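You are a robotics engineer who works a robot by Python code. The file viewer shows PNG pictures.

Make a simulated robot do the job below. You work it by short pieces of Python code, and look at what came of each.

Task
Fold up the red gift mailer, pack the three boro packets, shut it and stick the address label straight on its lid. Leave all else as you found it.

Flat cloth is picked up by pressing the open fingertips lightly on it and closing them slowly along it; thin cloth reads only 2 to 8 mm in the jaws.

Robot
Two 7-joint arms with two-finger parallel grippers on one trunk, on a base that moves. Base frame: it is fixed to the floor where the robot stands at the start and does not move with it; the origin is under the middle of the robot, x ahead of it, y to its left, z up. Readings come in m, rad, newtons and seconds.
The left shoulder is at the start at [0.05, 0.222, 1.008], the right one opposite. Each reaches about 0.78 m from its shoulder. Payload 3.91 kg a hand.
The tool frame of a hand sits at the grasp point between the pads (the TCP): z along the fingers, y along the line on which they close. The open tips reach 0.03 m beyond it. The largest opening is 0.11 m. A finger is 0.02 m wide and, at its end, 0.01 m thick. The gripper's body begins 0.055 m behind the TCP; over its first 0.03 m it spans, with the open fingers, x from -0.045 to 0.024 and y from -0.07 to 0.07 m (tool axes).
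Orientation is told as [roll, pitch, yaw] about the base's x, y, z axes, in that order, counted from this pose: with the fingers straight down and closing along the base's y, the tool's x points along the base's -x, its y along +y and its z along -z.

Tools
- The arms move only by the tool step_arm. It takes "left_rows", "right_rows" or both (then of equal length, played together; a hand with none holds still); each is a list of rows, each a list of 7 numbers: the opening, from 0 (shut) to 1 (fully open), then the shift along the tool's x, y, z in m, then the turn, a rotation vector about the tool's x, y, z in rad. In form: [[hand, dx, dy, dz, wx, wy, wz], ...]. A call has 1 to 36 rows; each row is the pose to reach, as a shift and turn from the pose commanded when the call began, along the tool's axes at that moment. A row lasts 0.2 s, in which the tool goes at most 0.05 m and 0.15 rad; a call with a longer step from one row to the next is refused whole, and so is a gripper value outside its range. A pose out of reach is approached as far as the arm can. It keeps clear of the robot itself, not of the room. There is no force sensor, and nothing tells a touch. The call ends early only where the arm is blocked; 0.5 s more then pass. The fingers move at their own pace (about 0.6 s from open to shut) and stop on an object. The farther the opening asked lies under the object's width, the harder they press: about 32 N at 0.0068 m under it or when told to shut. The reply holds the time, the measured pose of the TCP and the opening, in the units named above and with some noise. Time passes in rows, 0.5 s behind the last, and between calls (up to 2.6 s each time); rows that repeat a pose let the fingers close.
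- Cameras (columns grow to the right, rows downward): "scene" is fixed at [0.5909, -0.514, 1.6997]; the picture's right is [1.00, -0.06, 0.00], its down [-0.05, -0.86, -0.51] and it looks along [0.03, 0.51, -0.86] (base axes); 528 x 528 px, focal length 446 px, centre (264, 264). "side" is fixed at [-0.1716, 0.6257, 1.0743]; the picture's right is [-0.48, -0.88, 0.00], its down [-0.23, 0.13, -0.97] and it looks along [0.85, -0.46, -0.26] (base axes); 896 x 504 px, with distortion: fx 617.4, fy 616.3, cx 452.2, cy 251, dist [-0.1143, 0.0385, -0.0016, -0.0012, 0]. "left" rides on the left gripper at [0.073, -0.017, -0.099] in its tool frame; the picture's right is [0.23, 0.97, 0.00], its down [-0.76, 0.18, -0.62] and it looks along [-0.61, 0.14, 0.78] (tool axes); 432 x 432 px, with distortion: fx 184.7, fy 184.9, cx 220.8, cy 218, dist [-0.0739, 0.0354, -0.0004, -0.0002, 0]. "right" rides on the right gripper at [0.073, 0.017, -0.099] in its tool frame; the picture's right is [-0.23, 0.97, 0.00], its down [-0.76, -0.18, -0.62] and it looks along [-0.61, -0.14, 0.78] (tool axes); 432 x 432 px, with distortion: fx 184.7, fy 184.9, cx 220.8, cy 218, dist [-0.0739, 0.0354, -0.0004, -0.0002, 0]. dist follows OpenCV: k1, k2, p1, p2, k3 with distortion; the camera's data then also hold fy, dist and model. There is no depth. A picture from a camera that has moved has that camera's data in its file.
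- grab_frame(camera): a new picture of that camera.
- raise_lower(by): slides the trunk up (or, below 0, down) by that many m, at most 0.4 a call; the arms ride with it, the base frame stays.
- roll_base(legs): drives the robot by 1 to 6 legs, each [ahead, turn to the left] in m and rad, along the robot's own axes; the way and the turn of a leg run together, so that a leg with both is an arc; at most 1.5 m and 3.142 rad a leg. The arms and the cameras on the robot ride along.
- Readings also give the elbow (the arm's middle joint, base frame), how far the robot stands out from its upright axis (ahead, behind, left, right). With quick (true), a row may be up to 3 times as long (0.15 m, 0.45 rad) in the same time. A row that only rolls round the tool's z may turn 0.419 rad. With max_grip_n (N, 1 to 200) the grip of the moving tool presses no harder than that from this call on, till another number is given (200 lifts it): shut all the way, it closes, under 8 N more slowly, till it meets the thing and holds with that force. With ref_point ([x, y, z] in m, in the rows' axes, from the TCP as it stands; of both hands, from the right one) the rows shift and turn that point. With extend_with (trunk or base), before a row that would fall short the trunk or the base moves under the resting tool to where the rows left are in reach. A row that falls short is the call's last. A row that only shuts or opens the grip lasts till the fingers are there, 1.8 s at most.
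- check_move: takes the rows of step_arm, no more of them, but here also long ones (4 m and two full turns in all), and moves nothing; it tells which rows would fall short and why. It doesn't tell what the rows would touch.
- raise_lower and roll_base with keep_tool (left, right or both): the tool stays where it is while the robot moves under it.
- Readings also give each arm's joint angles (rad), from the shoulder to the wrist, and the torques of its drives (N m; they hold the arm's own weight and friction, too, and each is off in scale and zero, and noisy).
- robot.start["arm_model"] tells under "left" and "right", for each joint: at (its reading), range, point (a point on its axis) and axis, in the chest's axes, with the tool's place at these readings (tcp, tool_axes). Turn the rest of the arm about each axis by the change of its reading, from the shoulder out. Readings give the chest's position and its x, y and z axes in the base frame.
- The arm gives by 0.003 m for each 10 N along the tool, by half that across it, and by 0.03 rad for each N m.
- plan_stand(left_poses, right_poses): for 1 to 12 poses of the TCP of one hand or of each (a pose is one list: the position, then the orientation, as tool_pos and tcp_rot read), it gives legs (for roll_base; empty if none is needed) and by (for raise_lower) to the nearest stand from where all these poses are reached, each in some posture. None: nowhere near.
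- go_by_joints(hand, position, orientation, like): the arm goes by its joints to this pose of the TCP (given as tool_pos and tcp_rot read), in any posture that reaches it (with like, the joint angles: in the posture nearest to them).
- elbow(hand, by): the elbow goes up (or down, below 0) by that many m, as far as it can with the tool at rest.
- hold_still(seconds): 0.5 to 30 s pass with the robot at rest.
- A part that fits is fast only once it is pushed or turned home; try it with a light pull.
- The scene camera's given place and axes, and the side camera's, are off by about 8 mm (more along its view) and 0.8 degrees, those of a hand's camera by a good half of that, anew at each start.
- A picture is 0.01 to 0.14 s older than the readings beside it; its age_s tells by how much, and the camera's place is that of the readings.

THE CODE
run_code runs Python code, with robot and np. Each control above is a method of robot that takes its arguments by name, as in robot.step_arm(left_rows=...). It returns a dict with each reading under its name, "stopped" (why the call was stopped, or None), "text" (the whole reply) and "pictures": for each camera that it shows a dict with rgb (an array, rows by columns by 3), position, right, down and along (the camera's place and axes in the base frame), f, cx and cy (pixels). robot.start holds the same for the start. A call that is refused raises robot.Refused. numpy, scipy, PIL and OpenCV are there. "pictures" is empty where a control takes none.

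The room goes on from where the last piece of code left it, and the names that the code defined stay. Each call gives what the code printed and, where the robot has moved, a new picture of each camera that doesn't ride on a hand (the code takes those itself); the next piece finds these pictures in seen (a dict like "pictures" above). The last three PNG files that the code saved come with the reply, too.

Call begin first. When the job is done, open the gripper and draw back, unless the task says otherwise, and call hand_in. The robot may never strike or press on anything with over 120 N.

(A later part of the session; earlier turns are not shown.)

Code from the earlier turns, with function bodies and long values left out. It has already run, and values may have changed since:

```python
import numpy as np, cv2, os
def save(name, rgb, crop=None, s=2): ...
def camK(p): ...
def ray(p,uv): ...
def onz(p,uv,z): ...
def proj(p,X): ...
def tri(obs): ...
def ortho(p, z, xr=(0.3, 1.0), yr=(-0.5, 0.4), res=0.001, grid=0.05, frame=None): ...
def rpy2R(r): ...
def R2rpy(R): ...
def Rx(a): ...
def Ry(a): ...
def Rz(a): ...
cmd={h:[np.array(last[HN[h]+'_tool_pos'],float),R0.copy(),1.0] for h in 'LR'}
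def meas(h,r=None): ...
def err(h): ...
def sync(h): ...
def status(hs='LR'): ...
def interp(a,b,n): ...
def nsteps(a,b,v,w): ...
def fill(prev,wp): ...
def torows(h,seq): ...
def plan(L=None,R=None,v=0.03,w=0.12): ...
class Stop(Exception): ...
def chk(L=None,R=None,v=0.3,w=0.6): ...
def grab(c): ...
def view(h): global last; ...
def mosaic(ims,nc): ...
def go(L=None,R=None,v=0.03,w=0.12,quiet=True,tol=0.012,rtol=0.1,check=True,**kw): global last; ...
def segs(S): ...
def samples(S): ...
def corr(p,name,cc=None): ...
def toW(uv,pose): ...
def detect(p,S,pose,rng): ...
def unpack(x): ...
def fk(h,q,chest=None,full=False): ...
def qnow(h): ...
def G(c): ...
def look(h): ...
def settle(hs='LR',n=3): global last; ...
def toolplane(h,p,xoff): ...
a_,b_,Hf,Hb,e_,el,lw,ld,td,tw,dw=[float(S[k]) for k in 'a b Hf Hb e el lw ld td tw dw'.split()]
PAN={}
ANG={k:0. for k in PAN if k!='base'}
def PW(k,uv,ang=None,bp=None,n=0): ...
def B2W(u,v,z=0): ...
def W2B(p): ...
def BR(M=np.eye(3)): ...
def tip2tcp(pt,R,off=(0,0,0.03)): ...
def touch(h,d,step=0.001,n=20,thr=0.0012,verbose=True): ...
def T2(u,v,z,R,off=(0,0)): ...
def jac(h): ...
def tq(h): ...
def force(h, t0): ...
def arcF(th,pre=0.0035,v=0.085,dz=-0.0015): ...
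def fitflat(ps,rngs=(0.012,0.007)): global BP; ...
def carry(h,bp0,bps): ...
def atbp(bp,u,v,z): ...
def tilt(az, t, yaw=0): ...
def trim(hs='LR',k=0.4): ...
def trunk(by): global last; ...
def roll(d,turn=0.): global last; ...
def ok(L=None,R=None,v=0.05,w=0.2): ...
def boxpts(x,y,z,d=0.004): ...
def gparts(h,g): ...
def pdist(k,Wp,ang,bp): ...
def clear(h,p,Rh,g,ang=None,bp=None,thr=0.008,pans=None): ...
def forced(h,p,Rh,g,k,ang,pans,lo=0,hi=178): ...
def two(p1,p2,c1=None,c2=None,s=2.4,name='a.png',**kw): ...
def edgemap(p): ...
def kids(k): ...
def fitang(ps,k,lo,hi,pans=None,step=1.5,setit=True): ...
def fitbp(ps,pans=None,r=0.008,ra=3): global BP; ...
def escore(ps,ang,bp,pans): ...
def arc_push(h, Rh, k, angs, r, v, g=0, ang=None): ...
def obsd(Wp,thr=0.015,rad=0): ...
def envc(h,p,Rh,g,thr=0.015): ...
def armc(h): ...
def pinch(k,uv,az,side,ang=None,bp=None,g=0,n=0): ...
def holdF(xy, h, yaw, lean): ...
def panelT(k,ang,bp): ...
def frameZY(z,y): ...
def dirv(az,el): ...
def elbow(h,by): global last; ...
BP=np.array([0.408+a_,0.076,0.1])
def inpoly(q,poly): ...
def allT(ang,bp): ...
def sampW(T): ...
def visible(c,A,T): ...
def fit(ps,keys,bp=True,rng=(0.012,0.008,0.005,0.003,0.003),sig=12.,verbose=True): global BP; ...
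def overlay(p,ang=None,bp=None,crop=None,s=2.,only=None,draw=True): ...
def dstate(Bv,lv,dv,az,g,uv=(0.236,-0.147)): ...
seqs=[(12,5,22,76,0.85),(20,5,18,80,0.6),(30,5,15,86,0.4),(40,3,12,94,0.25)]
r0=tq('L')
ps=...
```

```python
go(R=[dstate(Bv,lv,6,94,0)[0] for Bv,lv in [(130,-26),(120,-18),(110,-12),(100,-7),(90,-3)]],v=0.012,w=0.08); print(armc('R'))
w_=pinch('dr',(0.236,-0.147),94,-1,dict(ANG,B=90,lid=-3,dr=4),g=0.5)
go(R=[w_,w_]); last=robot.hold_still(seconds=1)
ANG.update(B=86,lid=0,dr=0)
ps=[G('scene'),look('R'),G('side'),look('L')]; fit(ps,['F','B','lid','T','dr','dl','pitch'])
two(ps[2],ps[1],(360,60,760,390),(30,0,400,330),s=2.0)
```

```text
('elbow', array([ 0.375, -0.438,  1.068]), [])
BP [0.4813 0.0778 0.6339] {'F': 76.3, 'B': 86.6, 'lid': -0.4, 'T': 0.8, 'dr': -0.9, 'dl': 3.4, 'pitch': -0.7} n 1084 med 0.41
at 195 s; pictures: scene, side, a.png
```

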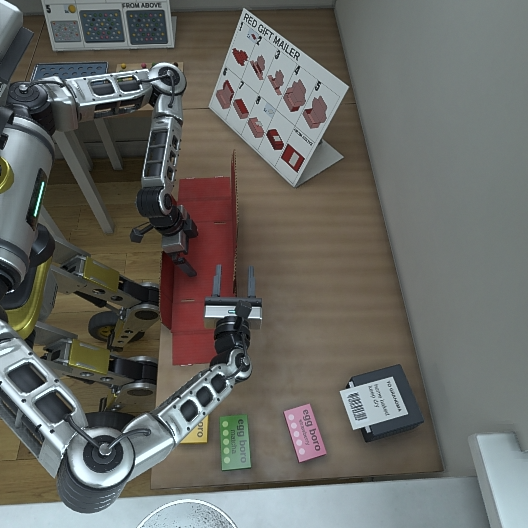

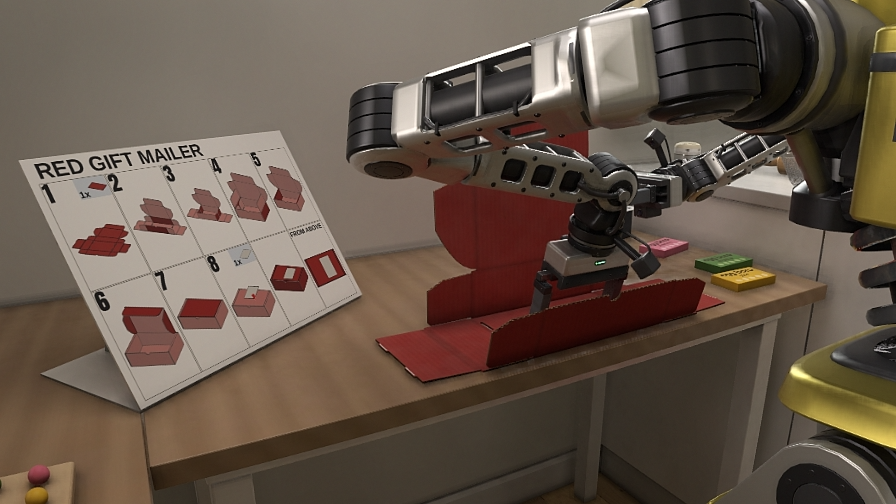

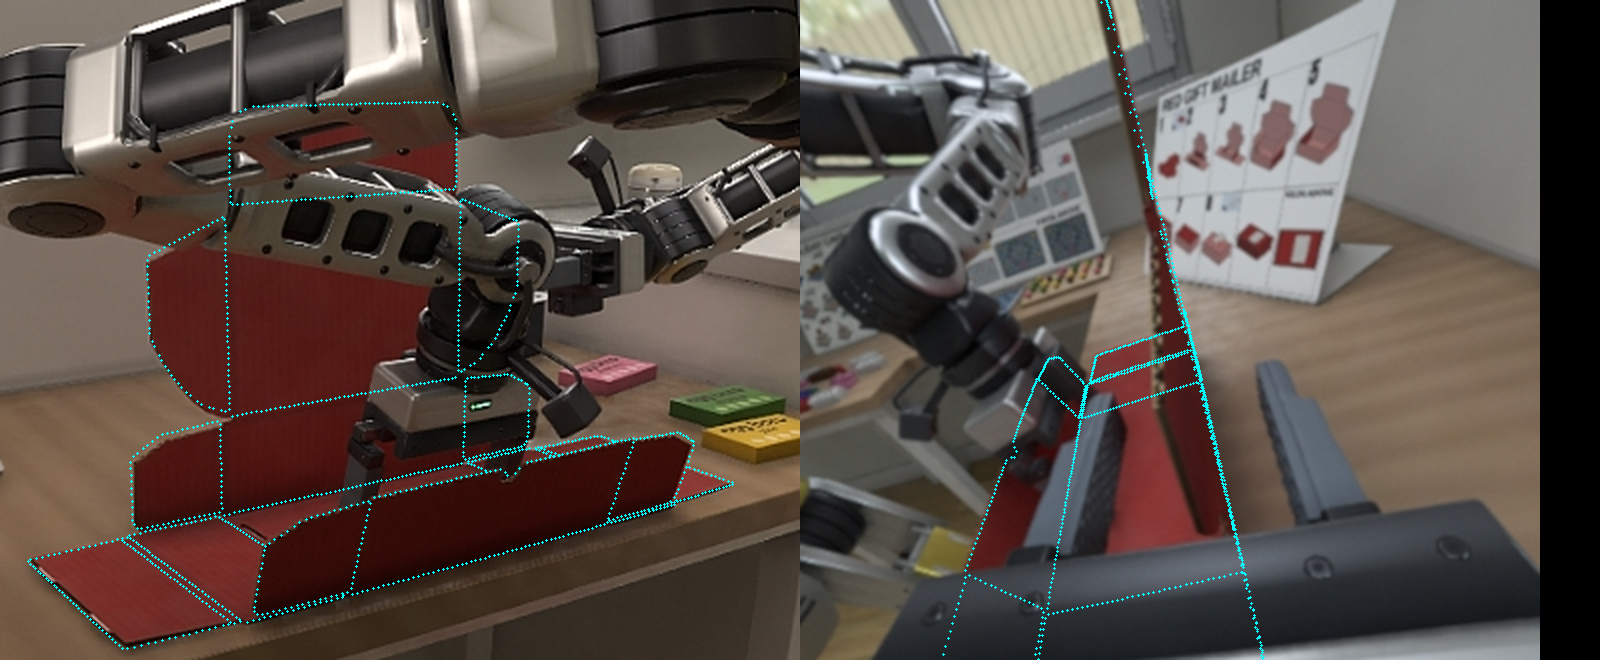

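```python
ANG.update(dr=4,dl=0,T=0,pitch=0)
go(R=[(cmd['R'][0]-cmd['R'][1][:,2]*0.05+[0,0,0.02],),(cmd['R'][0]+[0,-0.06,0.06],None,0)]); print(armc('R'))
Rb=BR()
go(L=[(cmd['L'][0]+[0,0,0.02],),(T2(0.012,0.045,0.015,Rb),Rb,0.85)],v=0.015); trim('L')
go(L=[(T2(0.012,0.045,-0.004,Rb),)],v=0.006,quiet=False)
Rr=tilt(90,50,-90)
print(ok(R=[([0.56,-0.15,0.93],Rr)]))
def ear_path(h,k,angs,Rfun,r=0.047,z=0.022,gap0=0.008):
    par,pt,dr,_=PAN[k]; sg=-1 if par=='F' else 1; out=[]
    for i,t in enumerate(angs):
        Rh=Rfun(t); f=np.concatenate([gparts(h,0)['f+'],gparts(h,0)['f-']]); f=f[f[:,2]>0.015]@Rh.T
        A=dict(ANG);A[k]=t; T=panelT(k,A,BP); n=T[:3,2]; rad=T[:3,:3]@np.array([0,dr[1],0])
        c=PW(k,[(sg*(a_+z),pt[1]+dr[1]*r)],A,n=-0.00125-(gap0 if i==0 else 0))[0]
        tip=Rh@np.array([0,0,0.025]); d=((f-tip)@n).max()
        out.append(((c-tip-n*d),Rh,0.0))
    return out
def showpath(h,k,angs,wps,thr=0.005):
    for t,w_ in zip(angs,wps):
        A=dict(ANG);A[k]=t; print(t,W2B(w_[0]+w_[1][:,2]*0.03).round(3),clear(h,*w_,A,thr=thr),envc(h,*w_))
angs=[0,15,30,45,60,75,90,105,120,135]
Rf=lambda t: tilt(np.interp(t,[0,30,135],[100,100,60]),50,np.interp(t,[0,30,135],[100,100,60])-180)
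wE=ear_path('R','eBr',angs,Rf); showpath('R','eBr',angs,wE)
print(ok(R=[([0.57,-0.17,0.92],wE[0][1]),(wE[0][0]+[0.01,-0.04,0.04],)]+wE))
```

```text
('elbow', array([ 0.341, -0.468,  1.102]), [])
L p [0.4919 0.1232 0.7729] rpy [ 0.  -0.3  0.6] w 0.0937 err mm [-0.9  0.2  5.7] rot [ 0.002 -0.005  0.   ] q [ 1.36  0.65 -1.79  1.95 -1.87  1.31 -1.78]
(True, 'every row is in reach')
0 [ 0.098 -0.159  0.017] [] []
15 [ 0.08  -0.161  0.019] ['f-/eBr -0.0'] []
30 [ 0.067 -0.16   0.019] ['f-/eBr -0.0'] []
45 [ 0.056 -0.156  0.02 ] ['f-/eBr -0.0', 'cam/dr 2.4'] []
60 [ 0.045 -0.148  0.021] ['f-/eBr -0.0', 'cam/dr 0.6'] []
75 [ 0.037 -0.138  0.021] ['f+/eBr 3.8', 'f-/eBr 0.0'] []
90 [ 0.032 -0.125  0.022] ['f+/eBr 2.2', 'f-/eBr 0.0'] []
105 [ 0.031 -0.111  0.022] ['f+/eBr 0.6', 'f-/eBr -0.0'] []
120 [ 0.033 -0.099  0.022] ['f+/eBr -0.0', 'f-/eBr 1.0'] []
135 [ 0.037 -0.088  0.021] ['f+/eBr -0.0', 'f-/eBr 2.6'] []
(True, 'every row is in reach')
at 199 s; pictures: scene, side
```

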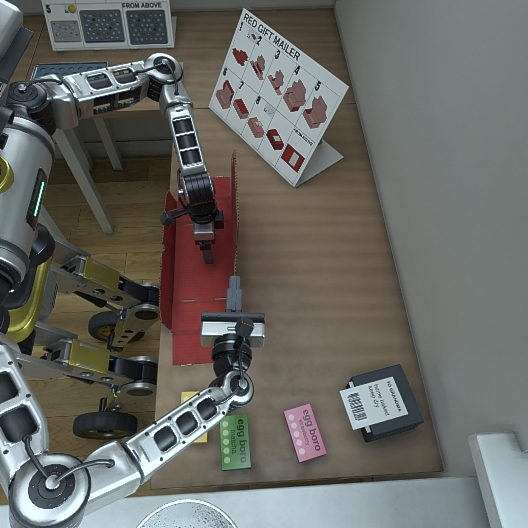

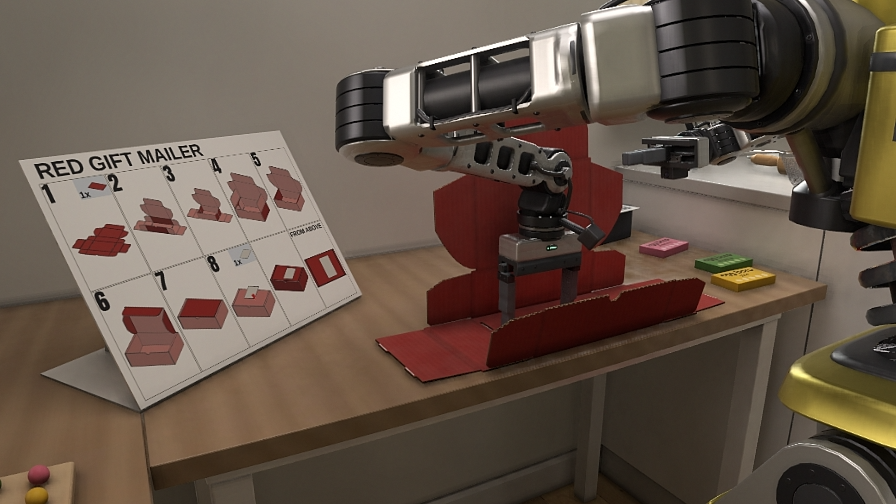

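```python
def sweep(h,wps,ang=None,thr=0.004,pans=None,v=0.015,w=0.1):
    seq=plan(**{h:wps},v=v,w=w)[h]; bad=[]
    for i,(p,Rh,g) in enumerate(seq):
        c=clear(h,p,Rh,round(g,1),ang,thr=thr,pans=pans)+envc(h,p,Rh,round(g,1),thr=0.008)
        if c: bad.append((i,c))
    if bad: print('SWEEP',len(seq),bad[:4],'...',bad[-1])
    return not bad
def safe(h,wps,**kw):
    pans=kw.pop('pans',None); thr=kw.pop('thr',0.004)
    if not sweep(h,wps,pans=pans,thr=thr): raise Stop('sweep')
    return go(**{h:wps},**kw)
def allv(): return [G('scene'),G('side'),look('L'),look('R')]
Rf=lambda t: tilt(np.interp(t,[0,30,135],[98,98,60]),56,np.interp(t,[0,30,135],[98,98,60])-180)
wE=ear_path('R','eBr',angs,Rf,z=0.024); showpath('R','eBr',angs,wE,thr=0.008)
safe('R',[(cmd['R'][0]+[0.01,-0.03,-0.02],),(wE[0][0]+[0.015,-0.03,0.08],wE[0][1]),(wE[0][0]+[0.008,-0.01,0.03],)],quiet=False); trim('R'); print(armc('R'))
go(R=wE[:4],v=0.008); print(armc('R'))
ANG['eBr']=45; ps=allv(); fit(ps,['B','lid','eBr'])
two(ps[0],ps[3],(130,200,330,400),(30,0,400,300),s=2.2)
```

```text
0 [ 0.098 -0.158  0.02 ] ['f-/eBr 6.2'] []
15 [ 0.079 -0.16   0.021] ['f-/eBr -0.0'] []
30 [ 0.067 -0.16   0.022] ['f+/eBr 7.9', 'f-/eBr -0.0'] []
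45 [ 0.056 -0.155  0.022] ['f+/eBr 6.7', 'f-/eBr -0.0'] []
60 [ 0.045 -0.148  0.023] ['f+/eBr 5.4', 'f-/eBr 0.0'] []
75 [ 0.037 -0.137  0.024] ['f+/eBr 3.9', 'f-/eBr 0.0'] []
90 [ 0.032 -0.124  0.024] ['f+/eBr 2.4', 'f-/eBr 0.0'] []
105 [ 0.031 -0.11   0.024] ['f+/eBr 0.7', 'f-/eBr -0.0'] []
120 [ 0.033 -0.098  0.024] ['f+/eBr -0.0', 'f-/eBr 0.9', 'body/eFr 7.1'] []
135 [ 0.038 -0.088  0.024] ['f+/eBr -0.0', 'f-/eBr 2.6', 'body/eFr 4.5'] []
R p [ 0.5934 -0.1141  0.8083] rpy [  0.4  56.1 -81.2] w 0.0002 err mm [ 0.3 -0.2  0.4] rot [ 0.002 -0.004 -0.004] q [ 1.53  0.68 -2.15  1.35 -0.2   0.87 -1.9 ]
('elbow', array([ 0.413, -0.397,  1.073]), [])
('elbow', array([ 0.39 , -0.423,  1.063]), [])
BP [0.4817 0.0777 0.5332] {'B': 92.5, 'lid': -4.6, 'eBr': 40.6} n 991 med 0.43
at 204 s; pictures: scene, side, a.png
```

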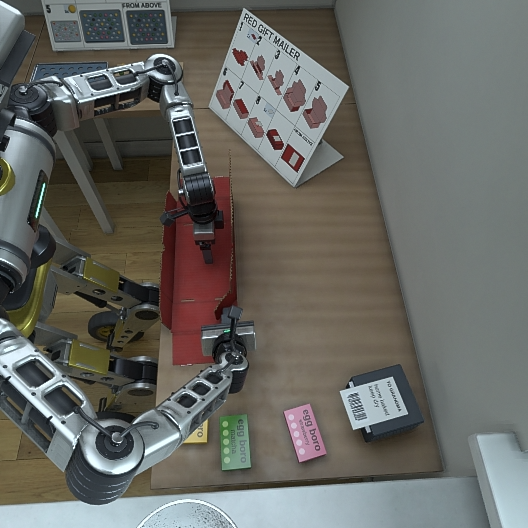

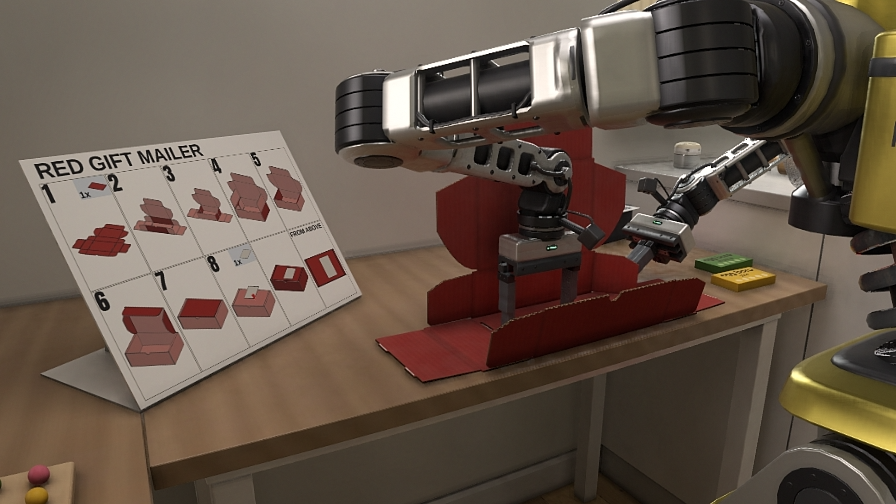

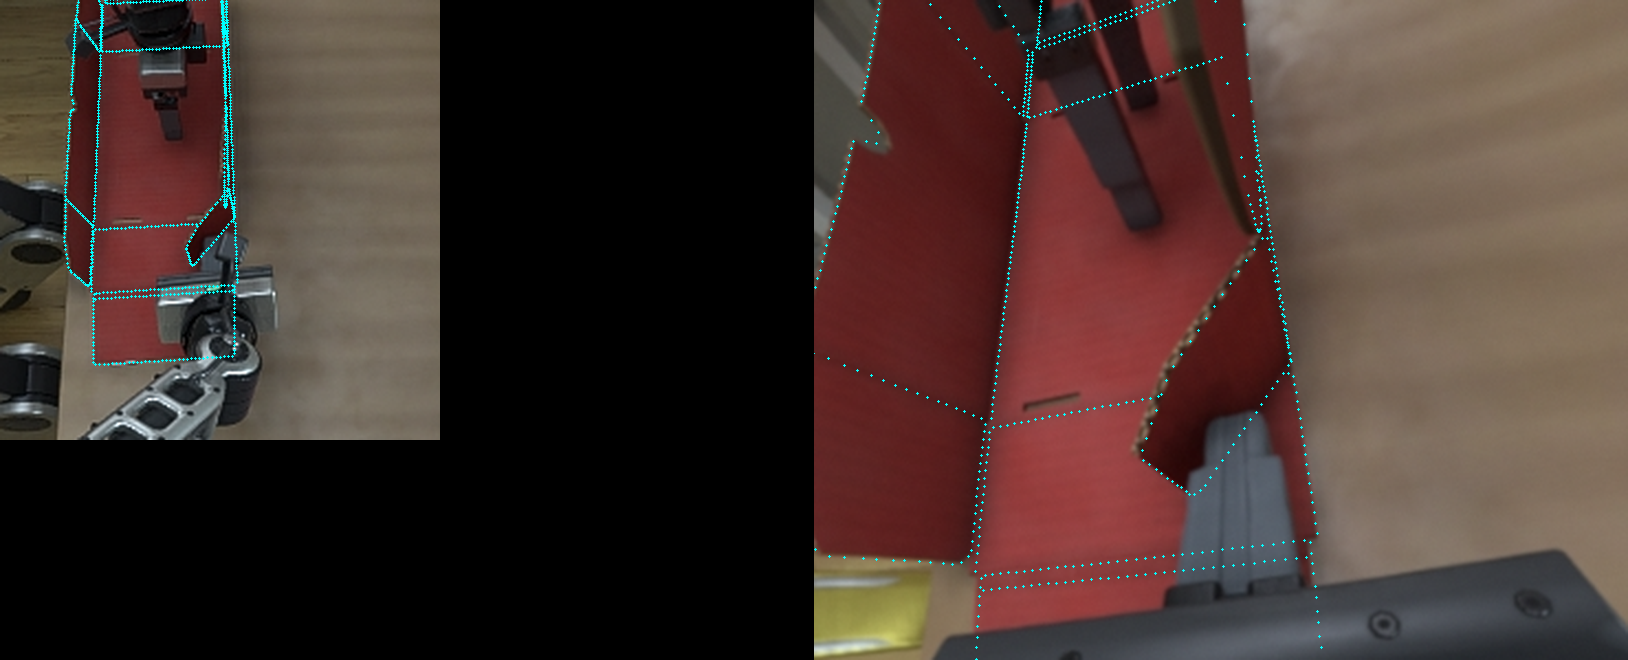

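```python
go(R=wE[4:7],v=0.008); print(armc('R'))
if armc('R')[1][2]<1.04: elbow('R',0.05)
go(R=wE[7:],v=0.008); print(armc('R'))
ANG['eBr']=130; ps=allv(); fit(ps,['B','lid','eBr']); im1=overlay(ps[3],crop=(30,0,400,300),s=2.2)
go(R=wE[-2:-5:-1]+[(wE[6][0]+[0,-0.04,0.02],)],v=0.012); print(armc('R'))
ANG.update(eBr=85,B=87); ps=allv(); fit(ps,['B','lid','eBr'])
save('a.png',mosaic([im1,overlay(ps[3],crop=(30,0,400,300),s=2.2)],2),None,1)
```

```text
('elbow', array([ 0.378, -0.435,  1.059]), ['bowl 39'])
('elbow', array([ 0.389, -0.415,  1.032]), ['bowl 30'])
BP [0.482  0.0782 0.6668] {'B': 90.9, 'lid': -5.2, 'eBr': 133.1} n 1006 med 0.48
('elbow', array([ 0.35, -0.46,  1.08]), ['bowl 36'])
BP [0.482  0.0782 0.6724] {'B': 88.5, 'lid': -5.1, 'eBr': 87.2} n 1151 med 0.42
at 209 s; pictures: scene, side, a.png
```

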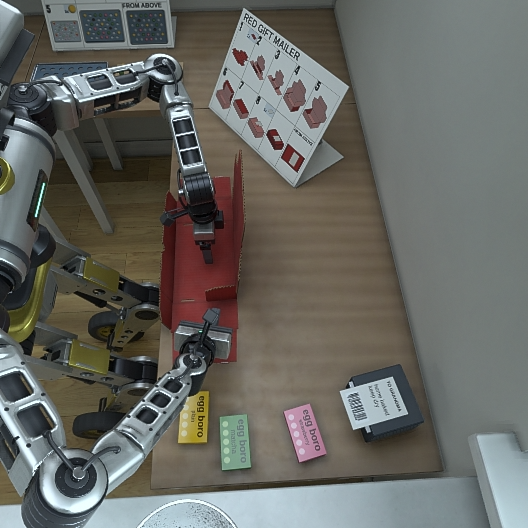

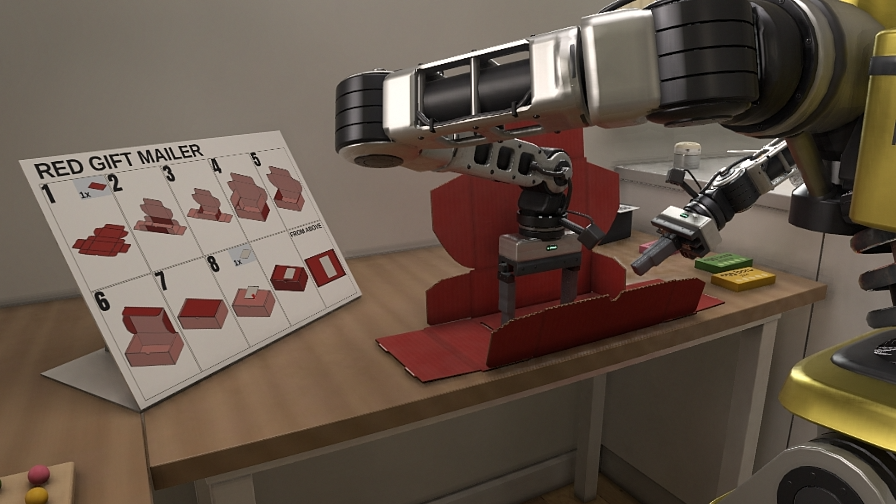

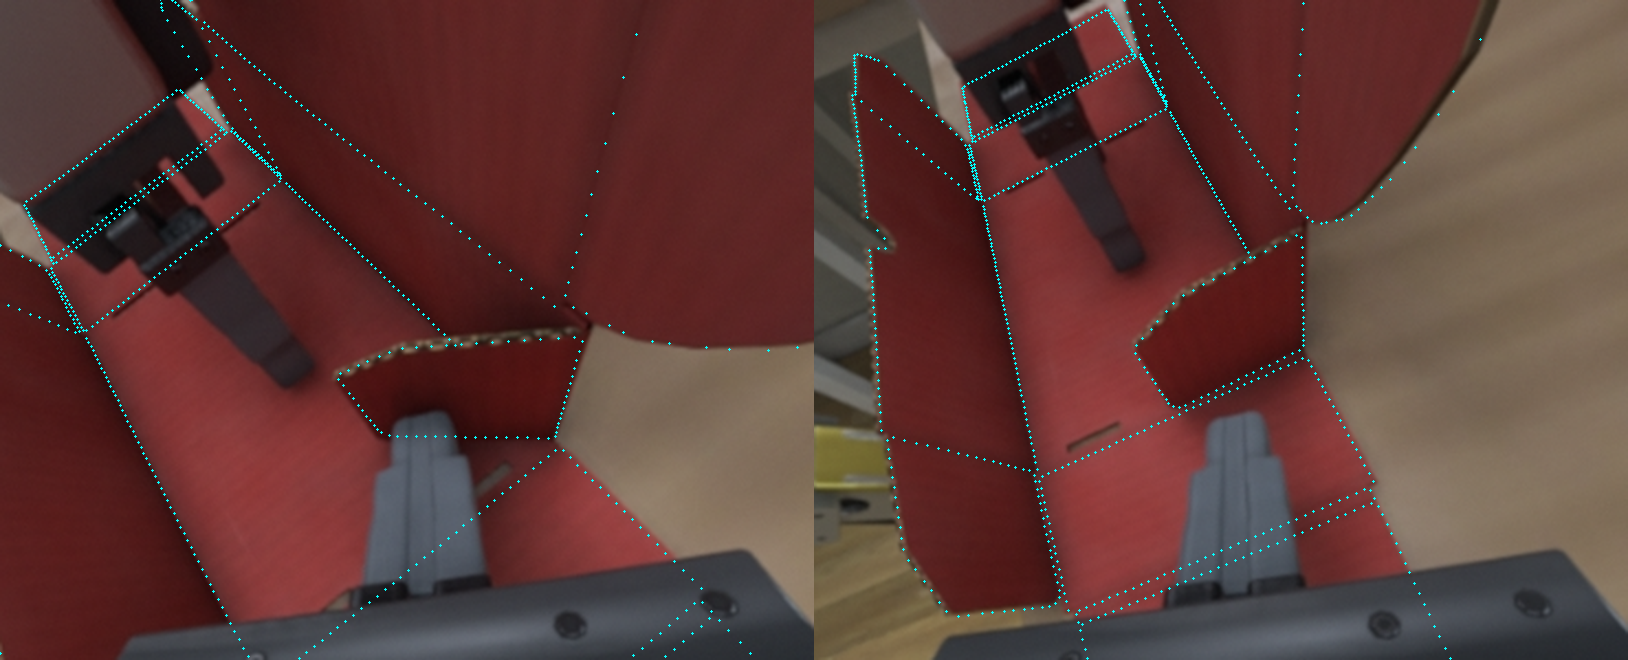

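```python
Rr=tilt(72,36,-108)
angs=[70,80,90,100,110,120,128,135]
wF=arc_push('R',Rr,'F',angs,0.058,-0.065); showpath('R','F',angs[1:],wF[1:],thr=0.008)
pre=[(cmd['R'][0]+[0,0,0.07],),(wF[0][0]+[-0.008,0,0.08],Rr),(wF[0][0]+[-0.008,0,0.0],)]
print(ok(R=pre+wF)); print(sweep('R',pre))
```

```text
80 [-0.099 -0.064  0.044] ['f+/F -0.9'] []
90 [-0.09  -0.067  0.052] ['f+/F 0.0'] []
100 [-0.08  -0.066  0.053] ['f+/F -0.0'] []
110 [-0.068 -0.062  0.054] ['f+/F 0.0'] []
120 [-0.058 -0.06   0.052] ['f+/F 0.0'] []
128 [-0.05  -0.056  0.051] ['f+/F -0.0', 'f-/F 7.5'] []
135 [-0.044 -0.056  0.047] ['f+/F 0.0', 'f-/F 6.7'] []
(False, 'right hand would fall short: row 6 (row 6: joint 4 at its end (1 is at the shoulder); short by 0.042 m and 0.087 rad; another posture of the arm reaches the last pose; wi')
True
at 209 s; pictures: scene, side
```

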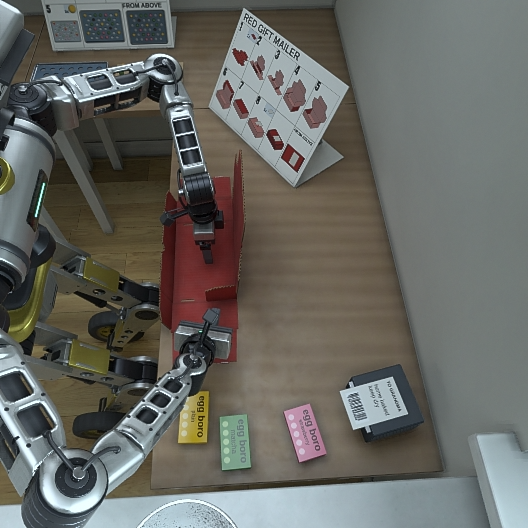

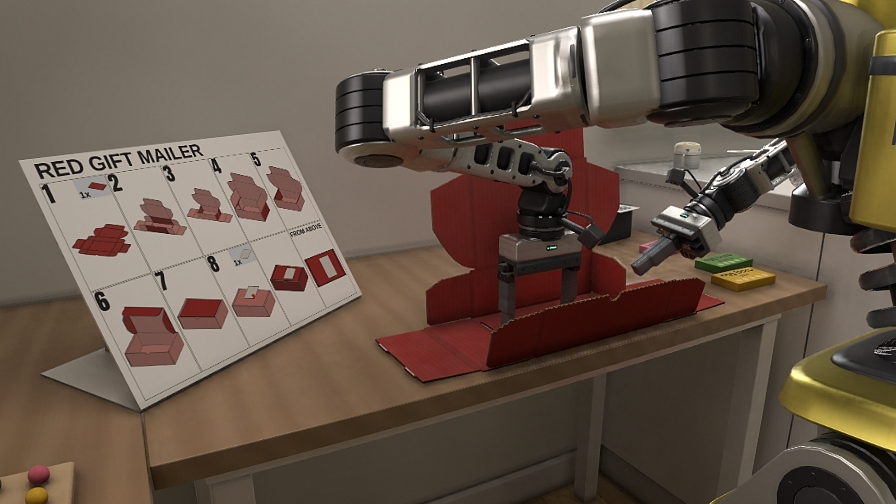

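```python
go(L=[(cmd['L'][0]+[0,0,0.03],)],R=[(cmd['R'][0]+[0,0,0.07],)])
last=robot.raise_lower(by=0.07,keep_tool='both'); print(last['stopped']); status()
last=robot.roll_base(legs=[[-0.065,0]],keep_tool='both'); print(last['stopped'],last['robot x, y, heading'],last['chest position']); status()
settle(n=2); print(armc('L'),armc('R'))
go(L=[(T2(0.012,0.045,0.012,Rb),Rb,0.85)],v=0.015,quiet=False); trim('L')
go(L=[(T2(0.012,0.045,-0.004,Rb),)],v=0.006,quiet=False)
pre=[(wF[0][0]+[-0.008,0,0.07],Rr),(wF[0][0]+[-0.008,0,0.0],)]
print(ok(R=pre+wF)); print(sweep('R',pre))
```

```text
None
L p [0.4929 0.1225 0.7966] rpy [-0.1 -0.2  0.5] w 0.0936 err mm [ 0.1 -0.5 -0.6] rot [ 0.001 -0.004 -0.001] q [ 1.29  0.63 -1.84  1.87 -1.94  1.24 -1.8 ]
R p [ 0.5077 -0.1101  0.8718] rpy [  -0.    56.3 -103.1] w 0.0002 err mm [-1.5  0.3 -0.1] rot [ 0.004 -0.001  0.   ] q [ 1.59  0.97 -2.29  1.97 -0.12  0.2  -1.9 ]
None [0.058, 0.0009, 0.0] [0.056, -0.0006, 1.1626]
L p [0.4935 0.1244 0.7973] rpy [-0.1 -0.2  0.5] w 0.0936 err mm [0.7 1.4 0.1] rot [ 0.    -0.004 -0.001] q [ 1.3   0.54 -1.79  1.61 -1.83  1.23 -2.  ]
R p [ 0.5096 -0.1097  0.8715] rpy [   0.    56.3 -103.2] w 0.0002 err mm [ 0.4  0.7 -0.4] rot [ 0.004 -0.001 -0.002] q [ 1.57  0.85 -2.22  1.72 -0.09  0.36 -1.84]
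('elbow', array([0.36 , 0.359, 1.088]), []) ('elbow', array([ 0.316, -0.435,  1.151]), [])
L p [0.4939 0.1224 0.7841] rpy [-0.1 -0.2  0.5] w 0.0936 err mm [ 0.4 -0.9  0.9] rot [-0.001 -0.004 -0.002] q [ 1.28  0.52 -1.8   1.57 -1.84  1.2  -2.01]
L p [0.4916 0.1234 0.7732] rpy [-0.1 -0.2  0.5] w 0.0936 err mm [-1.9  0.1  6. ] rot [-0.001 -0.002 -0.001] q [ 1.26  0.52 -1.81  1.54 -1.85  1.18 -2.02]
(True, 'every row is in reach')
True
at 217 s; pictures: scene, side
```

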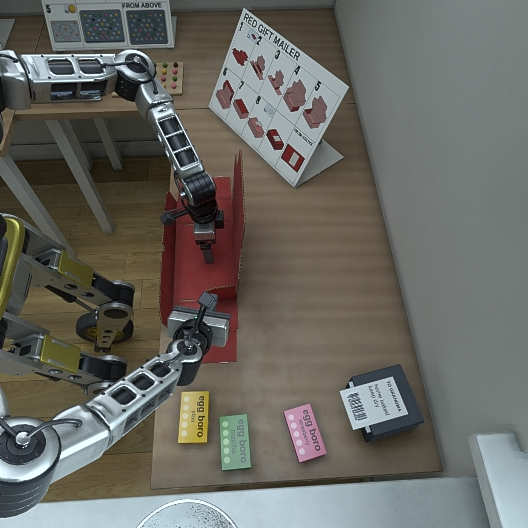

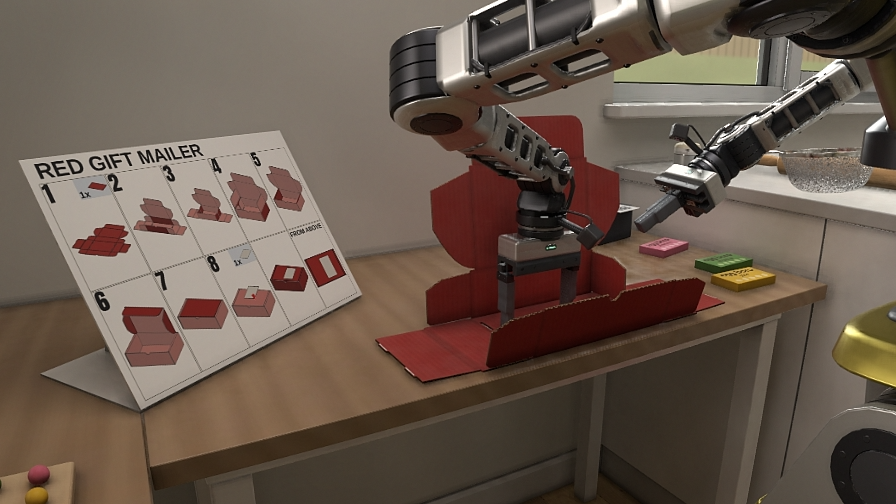

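```python
go(R=pre,quiet=False); trim('R'); print(armc('R'))
go(R=wF,v=0.008); ANG['F']=131; ps=allv(); fit(ps,['F','B','lid','eBr']); im1=overlay(ps[1],crop=(360,170,760,390),s=2.1)
go(R=wF[-2::-1],v=0.012); ANG['F']=87; ps=allv(); fit(ps,['F','B','lid','eBr','eFr','eFl'])
save('a.png',mosaic([im1,overlay(ps[1],crop=(360,170,760,390),s=2.1)],2),None,1)
```

```text
R p [ 0.3616 -0.0043  0.8027] rpy [   0.    36.2 -107.3] w 0.0002 err mm [-0.2 -3.2  0.5] rot [ 0.003 -0.001  0.001] q [ 1.64  0.29 -2.5   2.11  0.07 -0.5  -1.58]
('elbow', array([ 0.395, -0.295,  1.168]), [])
BP [0.4847 0.0787 1.8799] {'F': 129.7, 'B': 88.3, 'lid': -5.0, 'eBr': 87.5} n 1001 med 0.48
BP [0.4851 0.0783 1.5941] {'F': 86.0, 'B': 88.9, 'lid': -6.1, 'eBr': 86.6, 'eFr': 0.8, 'eFl': -0.3} n 979 med 0.41
at 225 s; pictures: scene, side, a.png
```

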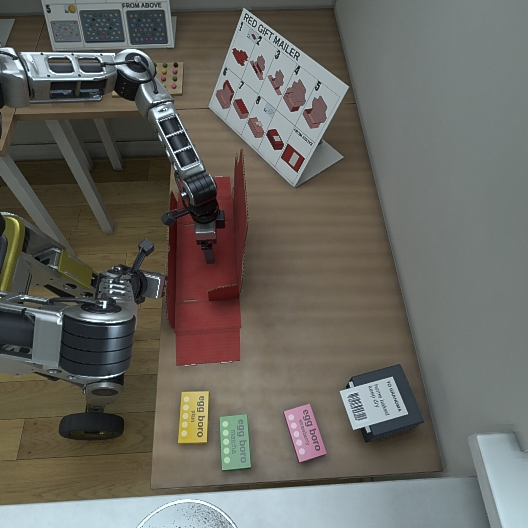

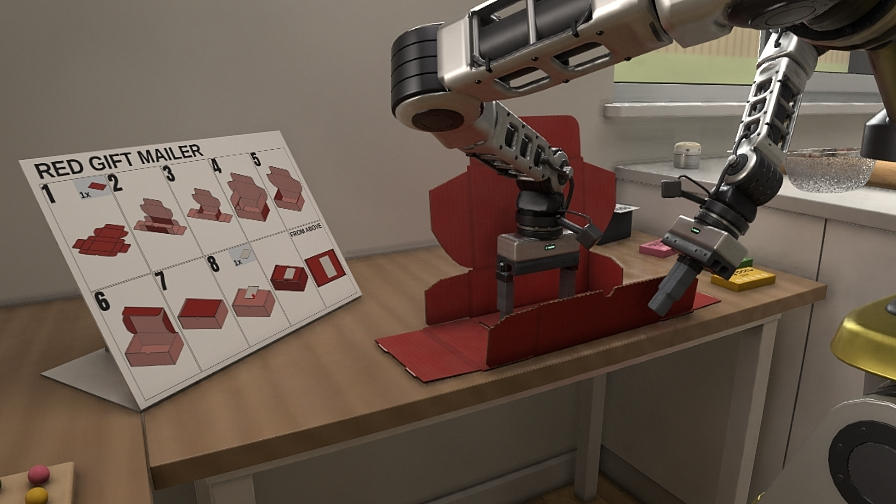

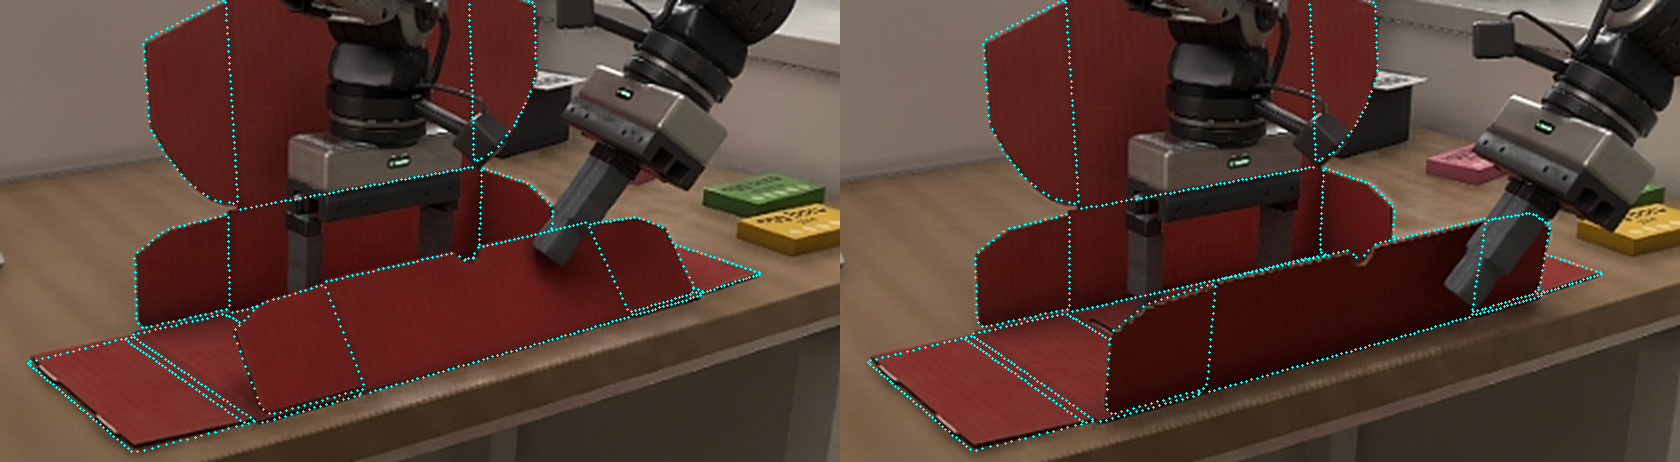

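```python
Rr=tilt(72,36,-108)
wF=arc_push('R',Rr,'F',[78,90,100,110,120,128,135.5],0.058,-0.065)
go(R=wF,v=0.01); ANG['F']=133; ps=allv(); fit(ps,['F','B','lid','eBr'])
go(R=wF[-2::-1],v=0.012); ANG['F']=88; ps=allv(); fit(ps,['F','B','lid','eBr','eFr','eFl'])
angs=[0,15,30,45,60,75,90,105,120,134]
Rf=lambda t: tilt(np.interp(t,[0,30,135],[78,80,110]),32,np.interp(t,[0,30,135],[78,80,110])-180)
wE=ear_path('R','eFr',angs,Rf,z=0.022,r=0.044); showpath('R','eFr',angs,wE,thr=0.008)
pre=[(cmd['R'][0]+[-0.01,0,0],),(wE[0][0]+[-0.01,0,0.01],wE[0][1])]
print(ok(R=pre+wE),sweep('R',pre))
```

```text
BP [0.4856 0.0789 2.1216] {'F': 132.4, 'B': 89.8, 'lid': -7.3, 'eBr': 87.4} n 982 med 0.5
BP [0.4858 0.0785 1.7656] {'F': 86.2, 'B': 89.1, 'lid': -6.5, 'eBr': 87.0, 'eFr': 3.2, 'eFl': 1.3} n 1008 med 0.4
0 [-0.099 -0.157  0.016] ['f+/eFr 5.4'] []
15 [-0.081 -0.159  0.017] ['f+/eFr 0.0'] []
30 [-0.07  -0.159  0.018] ['f+/eFr -0.0', 'f-/eFr 7.6'] []
45 [-0.058 -0.155  0.019] ['f+/eFr 0.0', 'f-/eFr 6.3'] []
60 [-0.048 -0.148  0.02 ] ['f+/eFr -0.0', 'f-/eFr 4.8'] []
75 [-0.04  -0.138  0.02 ] ['f+/eFr 0.0', 'f-/eFr 3.1'] []
90 [-0.035 -0.126  0.021] ['f+/eFr -0.0', 'f-/eFr 1.2'] []
105 [-0.033 -0.114  0.021] ['f+/eFr 0.6', 'f-/eFr 0.0'] []
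120 [-0.034 -0.103  0.021] ['f+/eFr 2.5', 'f-/eFr -0.0'] []
134 [-0.037 -0.093  0.02 ] ['f+/eFr 4.1', 'f-/eFr -0.0'] []
(False, 'right hand would fall short: row 7, 8, 9, 10, 11, 12, 13 (row 7: joint 3, 7 at its end (1 is at the shoulder); short by 0.011 m and 0.07 rad; another posture of the arm r') True
at 230 s; pictures: scene, side
```

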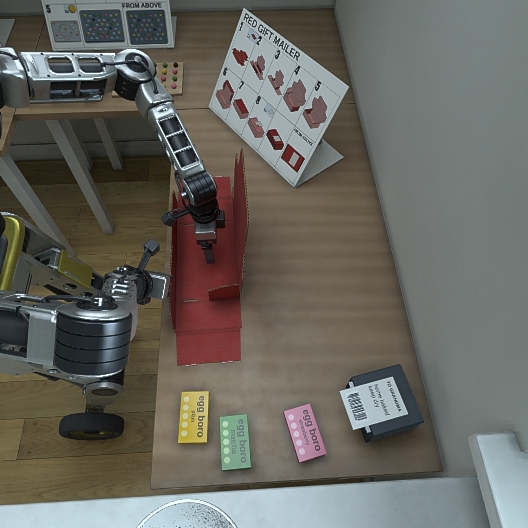

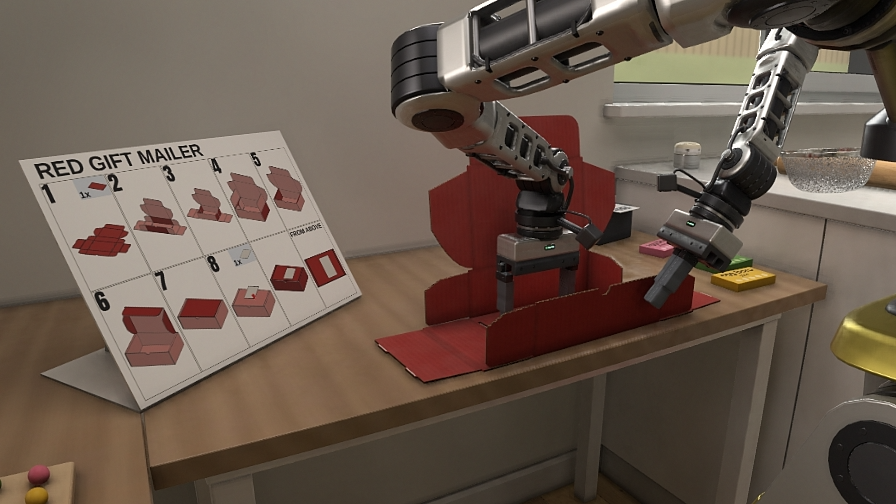

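```python
status('R')
for t_,az0,az1,yo in ((20,90,100,-180),(10,90,100,-180),(20,90,100,-210),(45,85,100,-180),(50,90,110,-180),(25,100,120,-200),(35,110,120,-200)):
    Rf=lambda t: tilt(np.interp(t,[0,30,135],[az0,az0,az1]),t_,np.interp(t,[0,30,135],[az0,az0,az1])+yo)
    wE=ear_path('R','eFr',angs,Rf,z=0.022,r=0.044)
    pre=[(cmd['R'][0]+[-0.01,0,0],),(wE[0][0]+[-0.01,0,0.01],wE[0][1])]
    print(t_,az0,az1,yo,ok(R=pre+wE))
```

```text
R p [ 0.3806 -0.0048  0.8097] rpy [   0.    36.  -106.3] w 0.0002 err mm [-0.8  0.2  0.2] rot [ 0.001 -0.     0.001] q [ 1.67  0.29 -2.51  2.06  0.07 -0.41 -1.58]
20 90 100 -180 (False, 'right hand would fall short: row 5, 6, 7, 8, 9, 10, 11, 12, 13, 14 (row 5: joint 3, 7 at its end (1 is at the shoulder); short by 0.009 m and 0.017 rad; another posture o')
10 90 100 -180 (False, 'right hand would fall short: row 6, 7, 8, 9, 10, 11, 12, 13, 14 (row 6: joint 3, 7 at its end (1 is at the shoulder); short by 0.017 m and 0.0 rad; another posture of the')
20 90 100 -210 (False, 'right hand would fall short: row 8, 9, 10, 11, 12, 13 (row 8: joint 7 at its end (1 is at the shoulder); short by 0.016 m and 0.035 rad; another posture of the arm reache')
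45 85 100 -180 (True, 'every row is in reach')
50 90 110 -180 (True, 'every row is in reach')
25 100 120 -200 (False, 'right hand would fall short: row 3, 4, 5, 6, 7, 8, 9, 10, 11, 12, 13 (row 3: joint 3, 7 at its end (1 is at the shoulder); short by 0.013 m and 0.052 rad; another posture')
35 110 120 -200 (False, 'right hand would fall short: row 3, 4, 5, 6, 7, 8, 9, 10, 11, 12, 13, 14 (row 3: joint 3 at its end (1 is at the shoulder); short by 0.017 m and 0.07 rad; another posture')
at 230 s; pictures: scene, side
```

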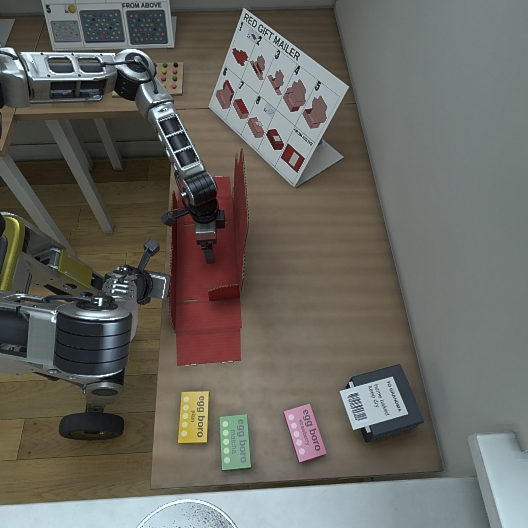

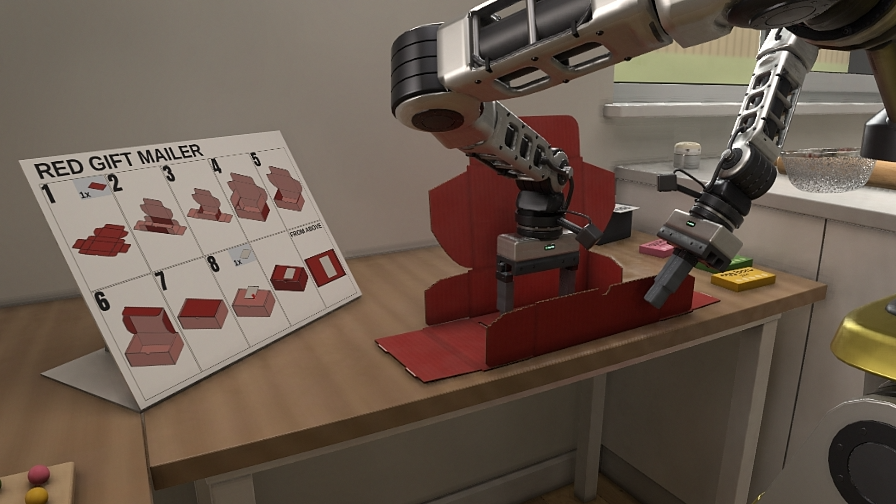

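```python
Rf=lambda t: tilt(np.interp(t,[0,30,135],[85,85,100]),45,np.interp(t,[0,30,135],[85,85,100])-180)
wE=ear_path('R','eFr',angs,Rf,z=0.023,r=0.044); showpath('R','eFr',angs,wE,thr=0.006)
pre=[(cmd['R'][0]+[-0.01,0,0],),(wE[0][0]+[-0.01,0,0.01],wE[0][1])]
safe('R',pre,quiet=False); trim('R'); print(armc('R'))
go(R=wE,v=0.008,quiet=False); print(armc('R'))
ANG['eFr']=130; ps=allv(); fit(ps,['F','B','lid','eBr','eFr']); im1=overlay(ps[3],crop=(30,0,400,300),s=2.2)
go(R=wE[-2:-5:-1]+[(wE[6][0]+[0,-0.04,0.02],)],v=0.012); print(armc('R'))
ANG.update(eFr=86,F=87); ps=allv(); fit(ps,['F','B','lid','eBr','eFr'])
save('a.png',mosaic([im1,overlay(ps[3],crop=(30,0,400,300),s=2.2)],2),None,1)
```

```text
0 [-0.098 -0.156  0.018] ['f+/eFr 4.3'] []
15 [-0.08  -0.158  0.019] ['f+/eFr -0.0'] []
30 [-0.069 -0.158  0.02 ] ['f+/eFr 0.0'] []
45 [-0.058 -0.154  0.021] ['f+/eFr -0.0'] []
60 [-0.048 -0.147  0.021] ['f+/eFr 0.0', 'f-/eFr 4.9'] []
75 [-0.04  -0.137  0.022] ['f+/eFr -0.0', 'f-/eFr 2.8'] []
90 [-0.035 -0.124  0.022] ['f+/eFr -0.0', 'f-/eFr 0.6'] []
105 [-0.033 -0.113  0.022] ['f+/eFr 1.6', 'f-/eFr -0.0'] []
120 [-0.033 -0.103  0.022] ['f+/eFr 3.8', 'f-/eFr -0.0'] []
134 [-0.036 -0.092  0.022] ['f+/eFr 5.6', 'f-/eFr -0.0'] []
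R p [ 0.3796 -0.1015  0.7912] rpy [ -0.3  45.  -93.4] w 0.0002 err mm [-1.7 -0.1  0.7] rot [-0.     0.004 -0.   ] q [ 1.5   0.79 -2.44  1.95 -0.36  0.08 -1.79]
('elbow', array([ 0.324, -0.424,  1.14 ]), [])
R p [ 0.4558 -0.0364  0.7858] rpy [  0.2  44.7 -78.1] w 0.0002 err mm [-0.7 -0.6  1.2] rot [-0.004 -0.004  0.002] q [ 1.44  0.46 -2.29  1.5  -0.35  0.46 -1.79]
('elbow', array([ 0.376, -0.342,  1.125]), [])
BP [0.4856 0.079  1.7104] {'F': 91.9, 'B': 88.7, 'lid': -5.8, 'eBr': 87.3, 'eFr': 133.5} n 955 med 0.47
('elbow', array([ 0.345, -0.4  ,  1.147]), [])
BP [0.4859 0.0783 1.8153] {'F': 89.2, 'B': 88.8, 'lid': -6.0, 'eBr': 86.8, 'eFr': 88.7} n 1007 med 0.42
at 238 s; pictures: scene, side, a.png
```

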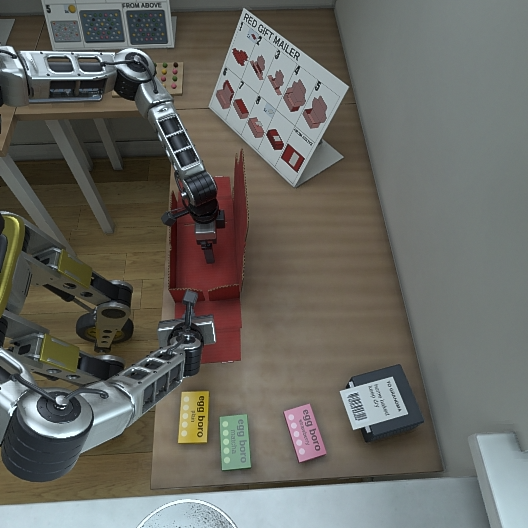

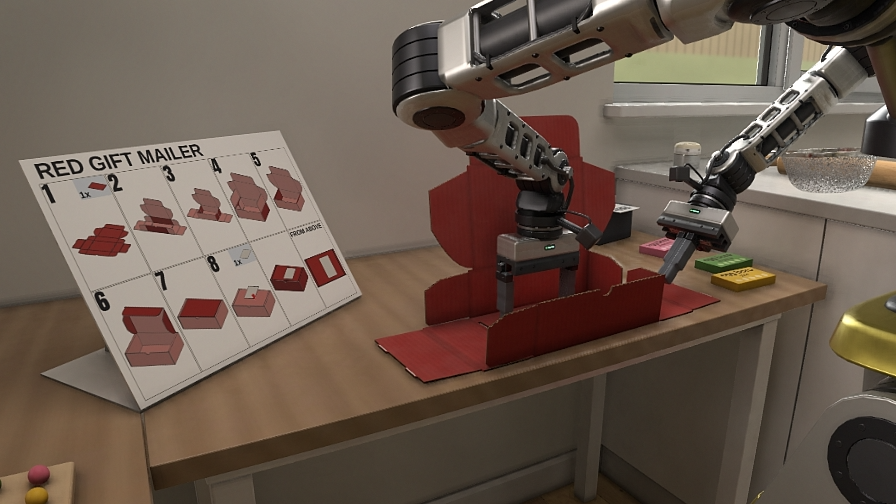

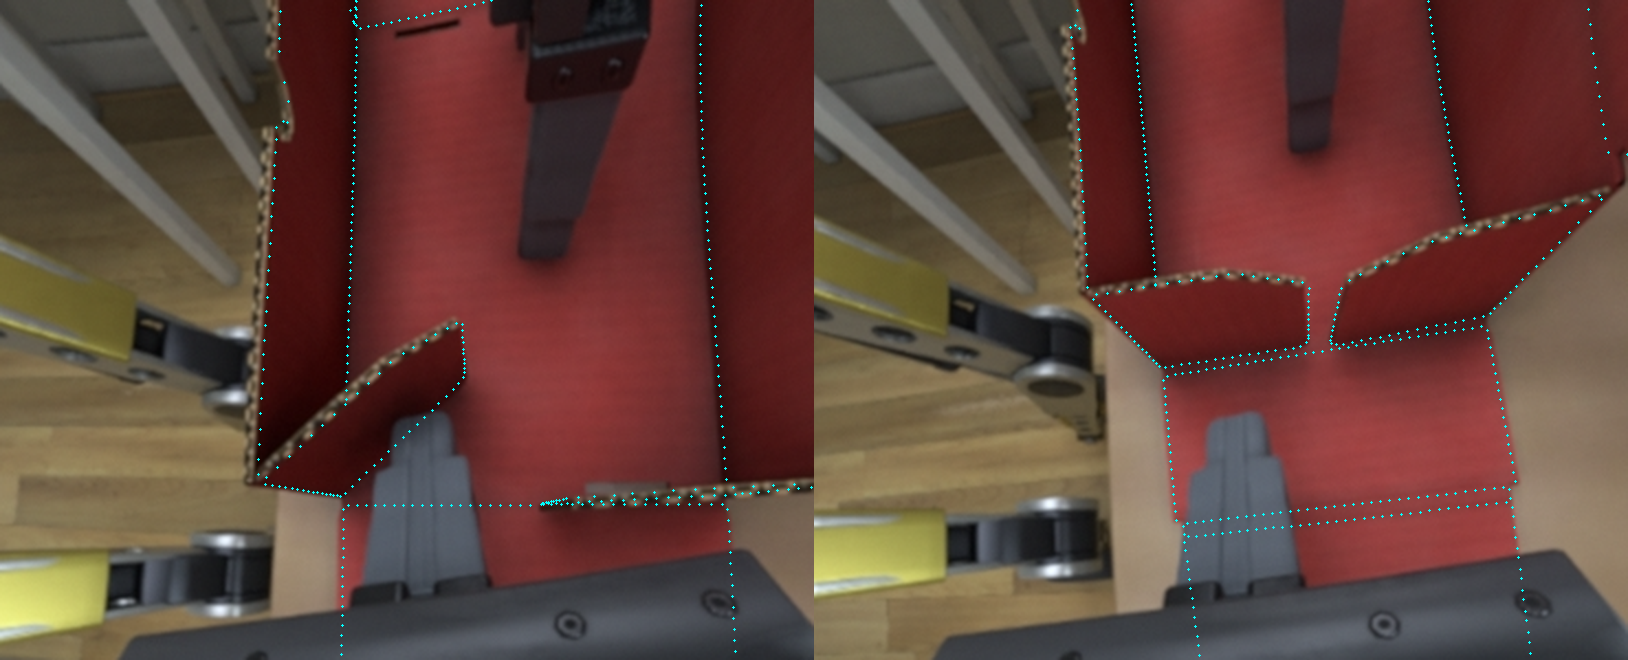

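```python
Rb=BR()
safe('L',[(cmd['L'][0]+[0,0,0.10],),(B2W(-0.02,0.22,0.14),None,0)],thr=-1)
safe('R',[(cmd['R'][0]+[0.03,-0.01,0.09],),(T2(0.0,-0.10,0.11,Rb),BR(Rz(-60))),(T2(0.005,-0.04,0.10,Rb),Rb,0.8)],quiet=False)
last=robot.raise_lower(by=-0.05,keep_tool='both'); print(last['stopped'],last['chest position']); settle(n=2)
go(R=[(T2(0.010,-0.04,0.012,Rb),Rb)],v=0.02,quiet=False); trim('R')
go(R=[(T2(0.010,-0.04,-0.004,Rb),)],v=0.006,quiet=False)
angs=[0,15,30,45,60,75,90,105,120,135]
Rf=lambda t: tilt(np.interp(t,[0,30,135],[-94,-94,-60]),56,np.interp(t,[0,30,135],[-94,-94,-60])+180)
wE=ear_path('L','eBl',angs,Rf,z=0.024); showpath('L','eBl',angs,wE,thr=0.006)
pre=[(B2W(0.0,0.22,0.15),BR(Rz(70))),(wE[0][0]+[-0.03,0.05,0.10],wE[0][1]),(wE[0][0]+[0.008,0.04,0.05],),(wE[0][0]+[0.005,0.01,0.02],)]
print(ok(L=pre+wE),sweep('L',pre))
```

```text
R p [0.4928 0.0378 0.8703] rpy [0.2 0.2 2. ] w 0.0881 err mm [ 0.6 -0.6 -0.9] rot [0.004 0.003 0.003] q [ 1.69 -0.01 -2.13  1.37 -1.31  1.06 -1.89]
None [0.0564, 0.0002, 1.1215]
R p [0.4981 0.0388 0.7826] rpy [-0.1 -0.2  2. ] w 0.0881 err mm [ 0.9  0.2 -0.6] rot [-0.002 -0.003  0.003] q [ 1.61 -0.05 -2.17  1.29 -1.34  1.01 -1.91]
R p [0.4981 0.0388 0.7733] rpy [-0.1 -0.2  2. ] w 0.0881 err mm [0.9 0.2 6.1] rot [-0.001 -0.002  0.002] q [ 1.58 -0.06 -2.18  1.27 -1.35  1.   -1.92]
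0 [0.097 0.158 0.021] ['f+/eBl 5.3'] []
15 [0.078 0.16  0.021] ['f+/eBl 0.0'] []
30 [0.066 0.159 0.021] ['f+/eBl 0.0'] []
45 [0.055 0.155 0.022] ['f+/eBl -0.0'] []
60 [0.044 0.148 0.022] ['f+/eBl -0.0', 'f-/eBl 5.8'] []
75 [0.036 0.137 0.022] ['f+/eBl 0.0', 'f-/eBl 4.3'] []
90 [0.031 0.125 0.022] ['f+/eBl -0.0', 'f-/eBl 2.7'] []
105 [0.03  0.111 0.022] ['f+/eBl -0.0', 'f-/eBl 0.9', 'body/eFl 1.5'] []
120 [0.032 0.098 0.022] ['f+/eBl 0.8', 'f-/eBl 0.0', 'body/eFl -1.2'] []
135 [0.037 0.088 0.022] ['f+/eBl 2.6', 'f-/eBl 0.0', 'body/eFl -1.1'] []
(True, 'every row is in reach') True
at 250 s; pictures: scene, side
```

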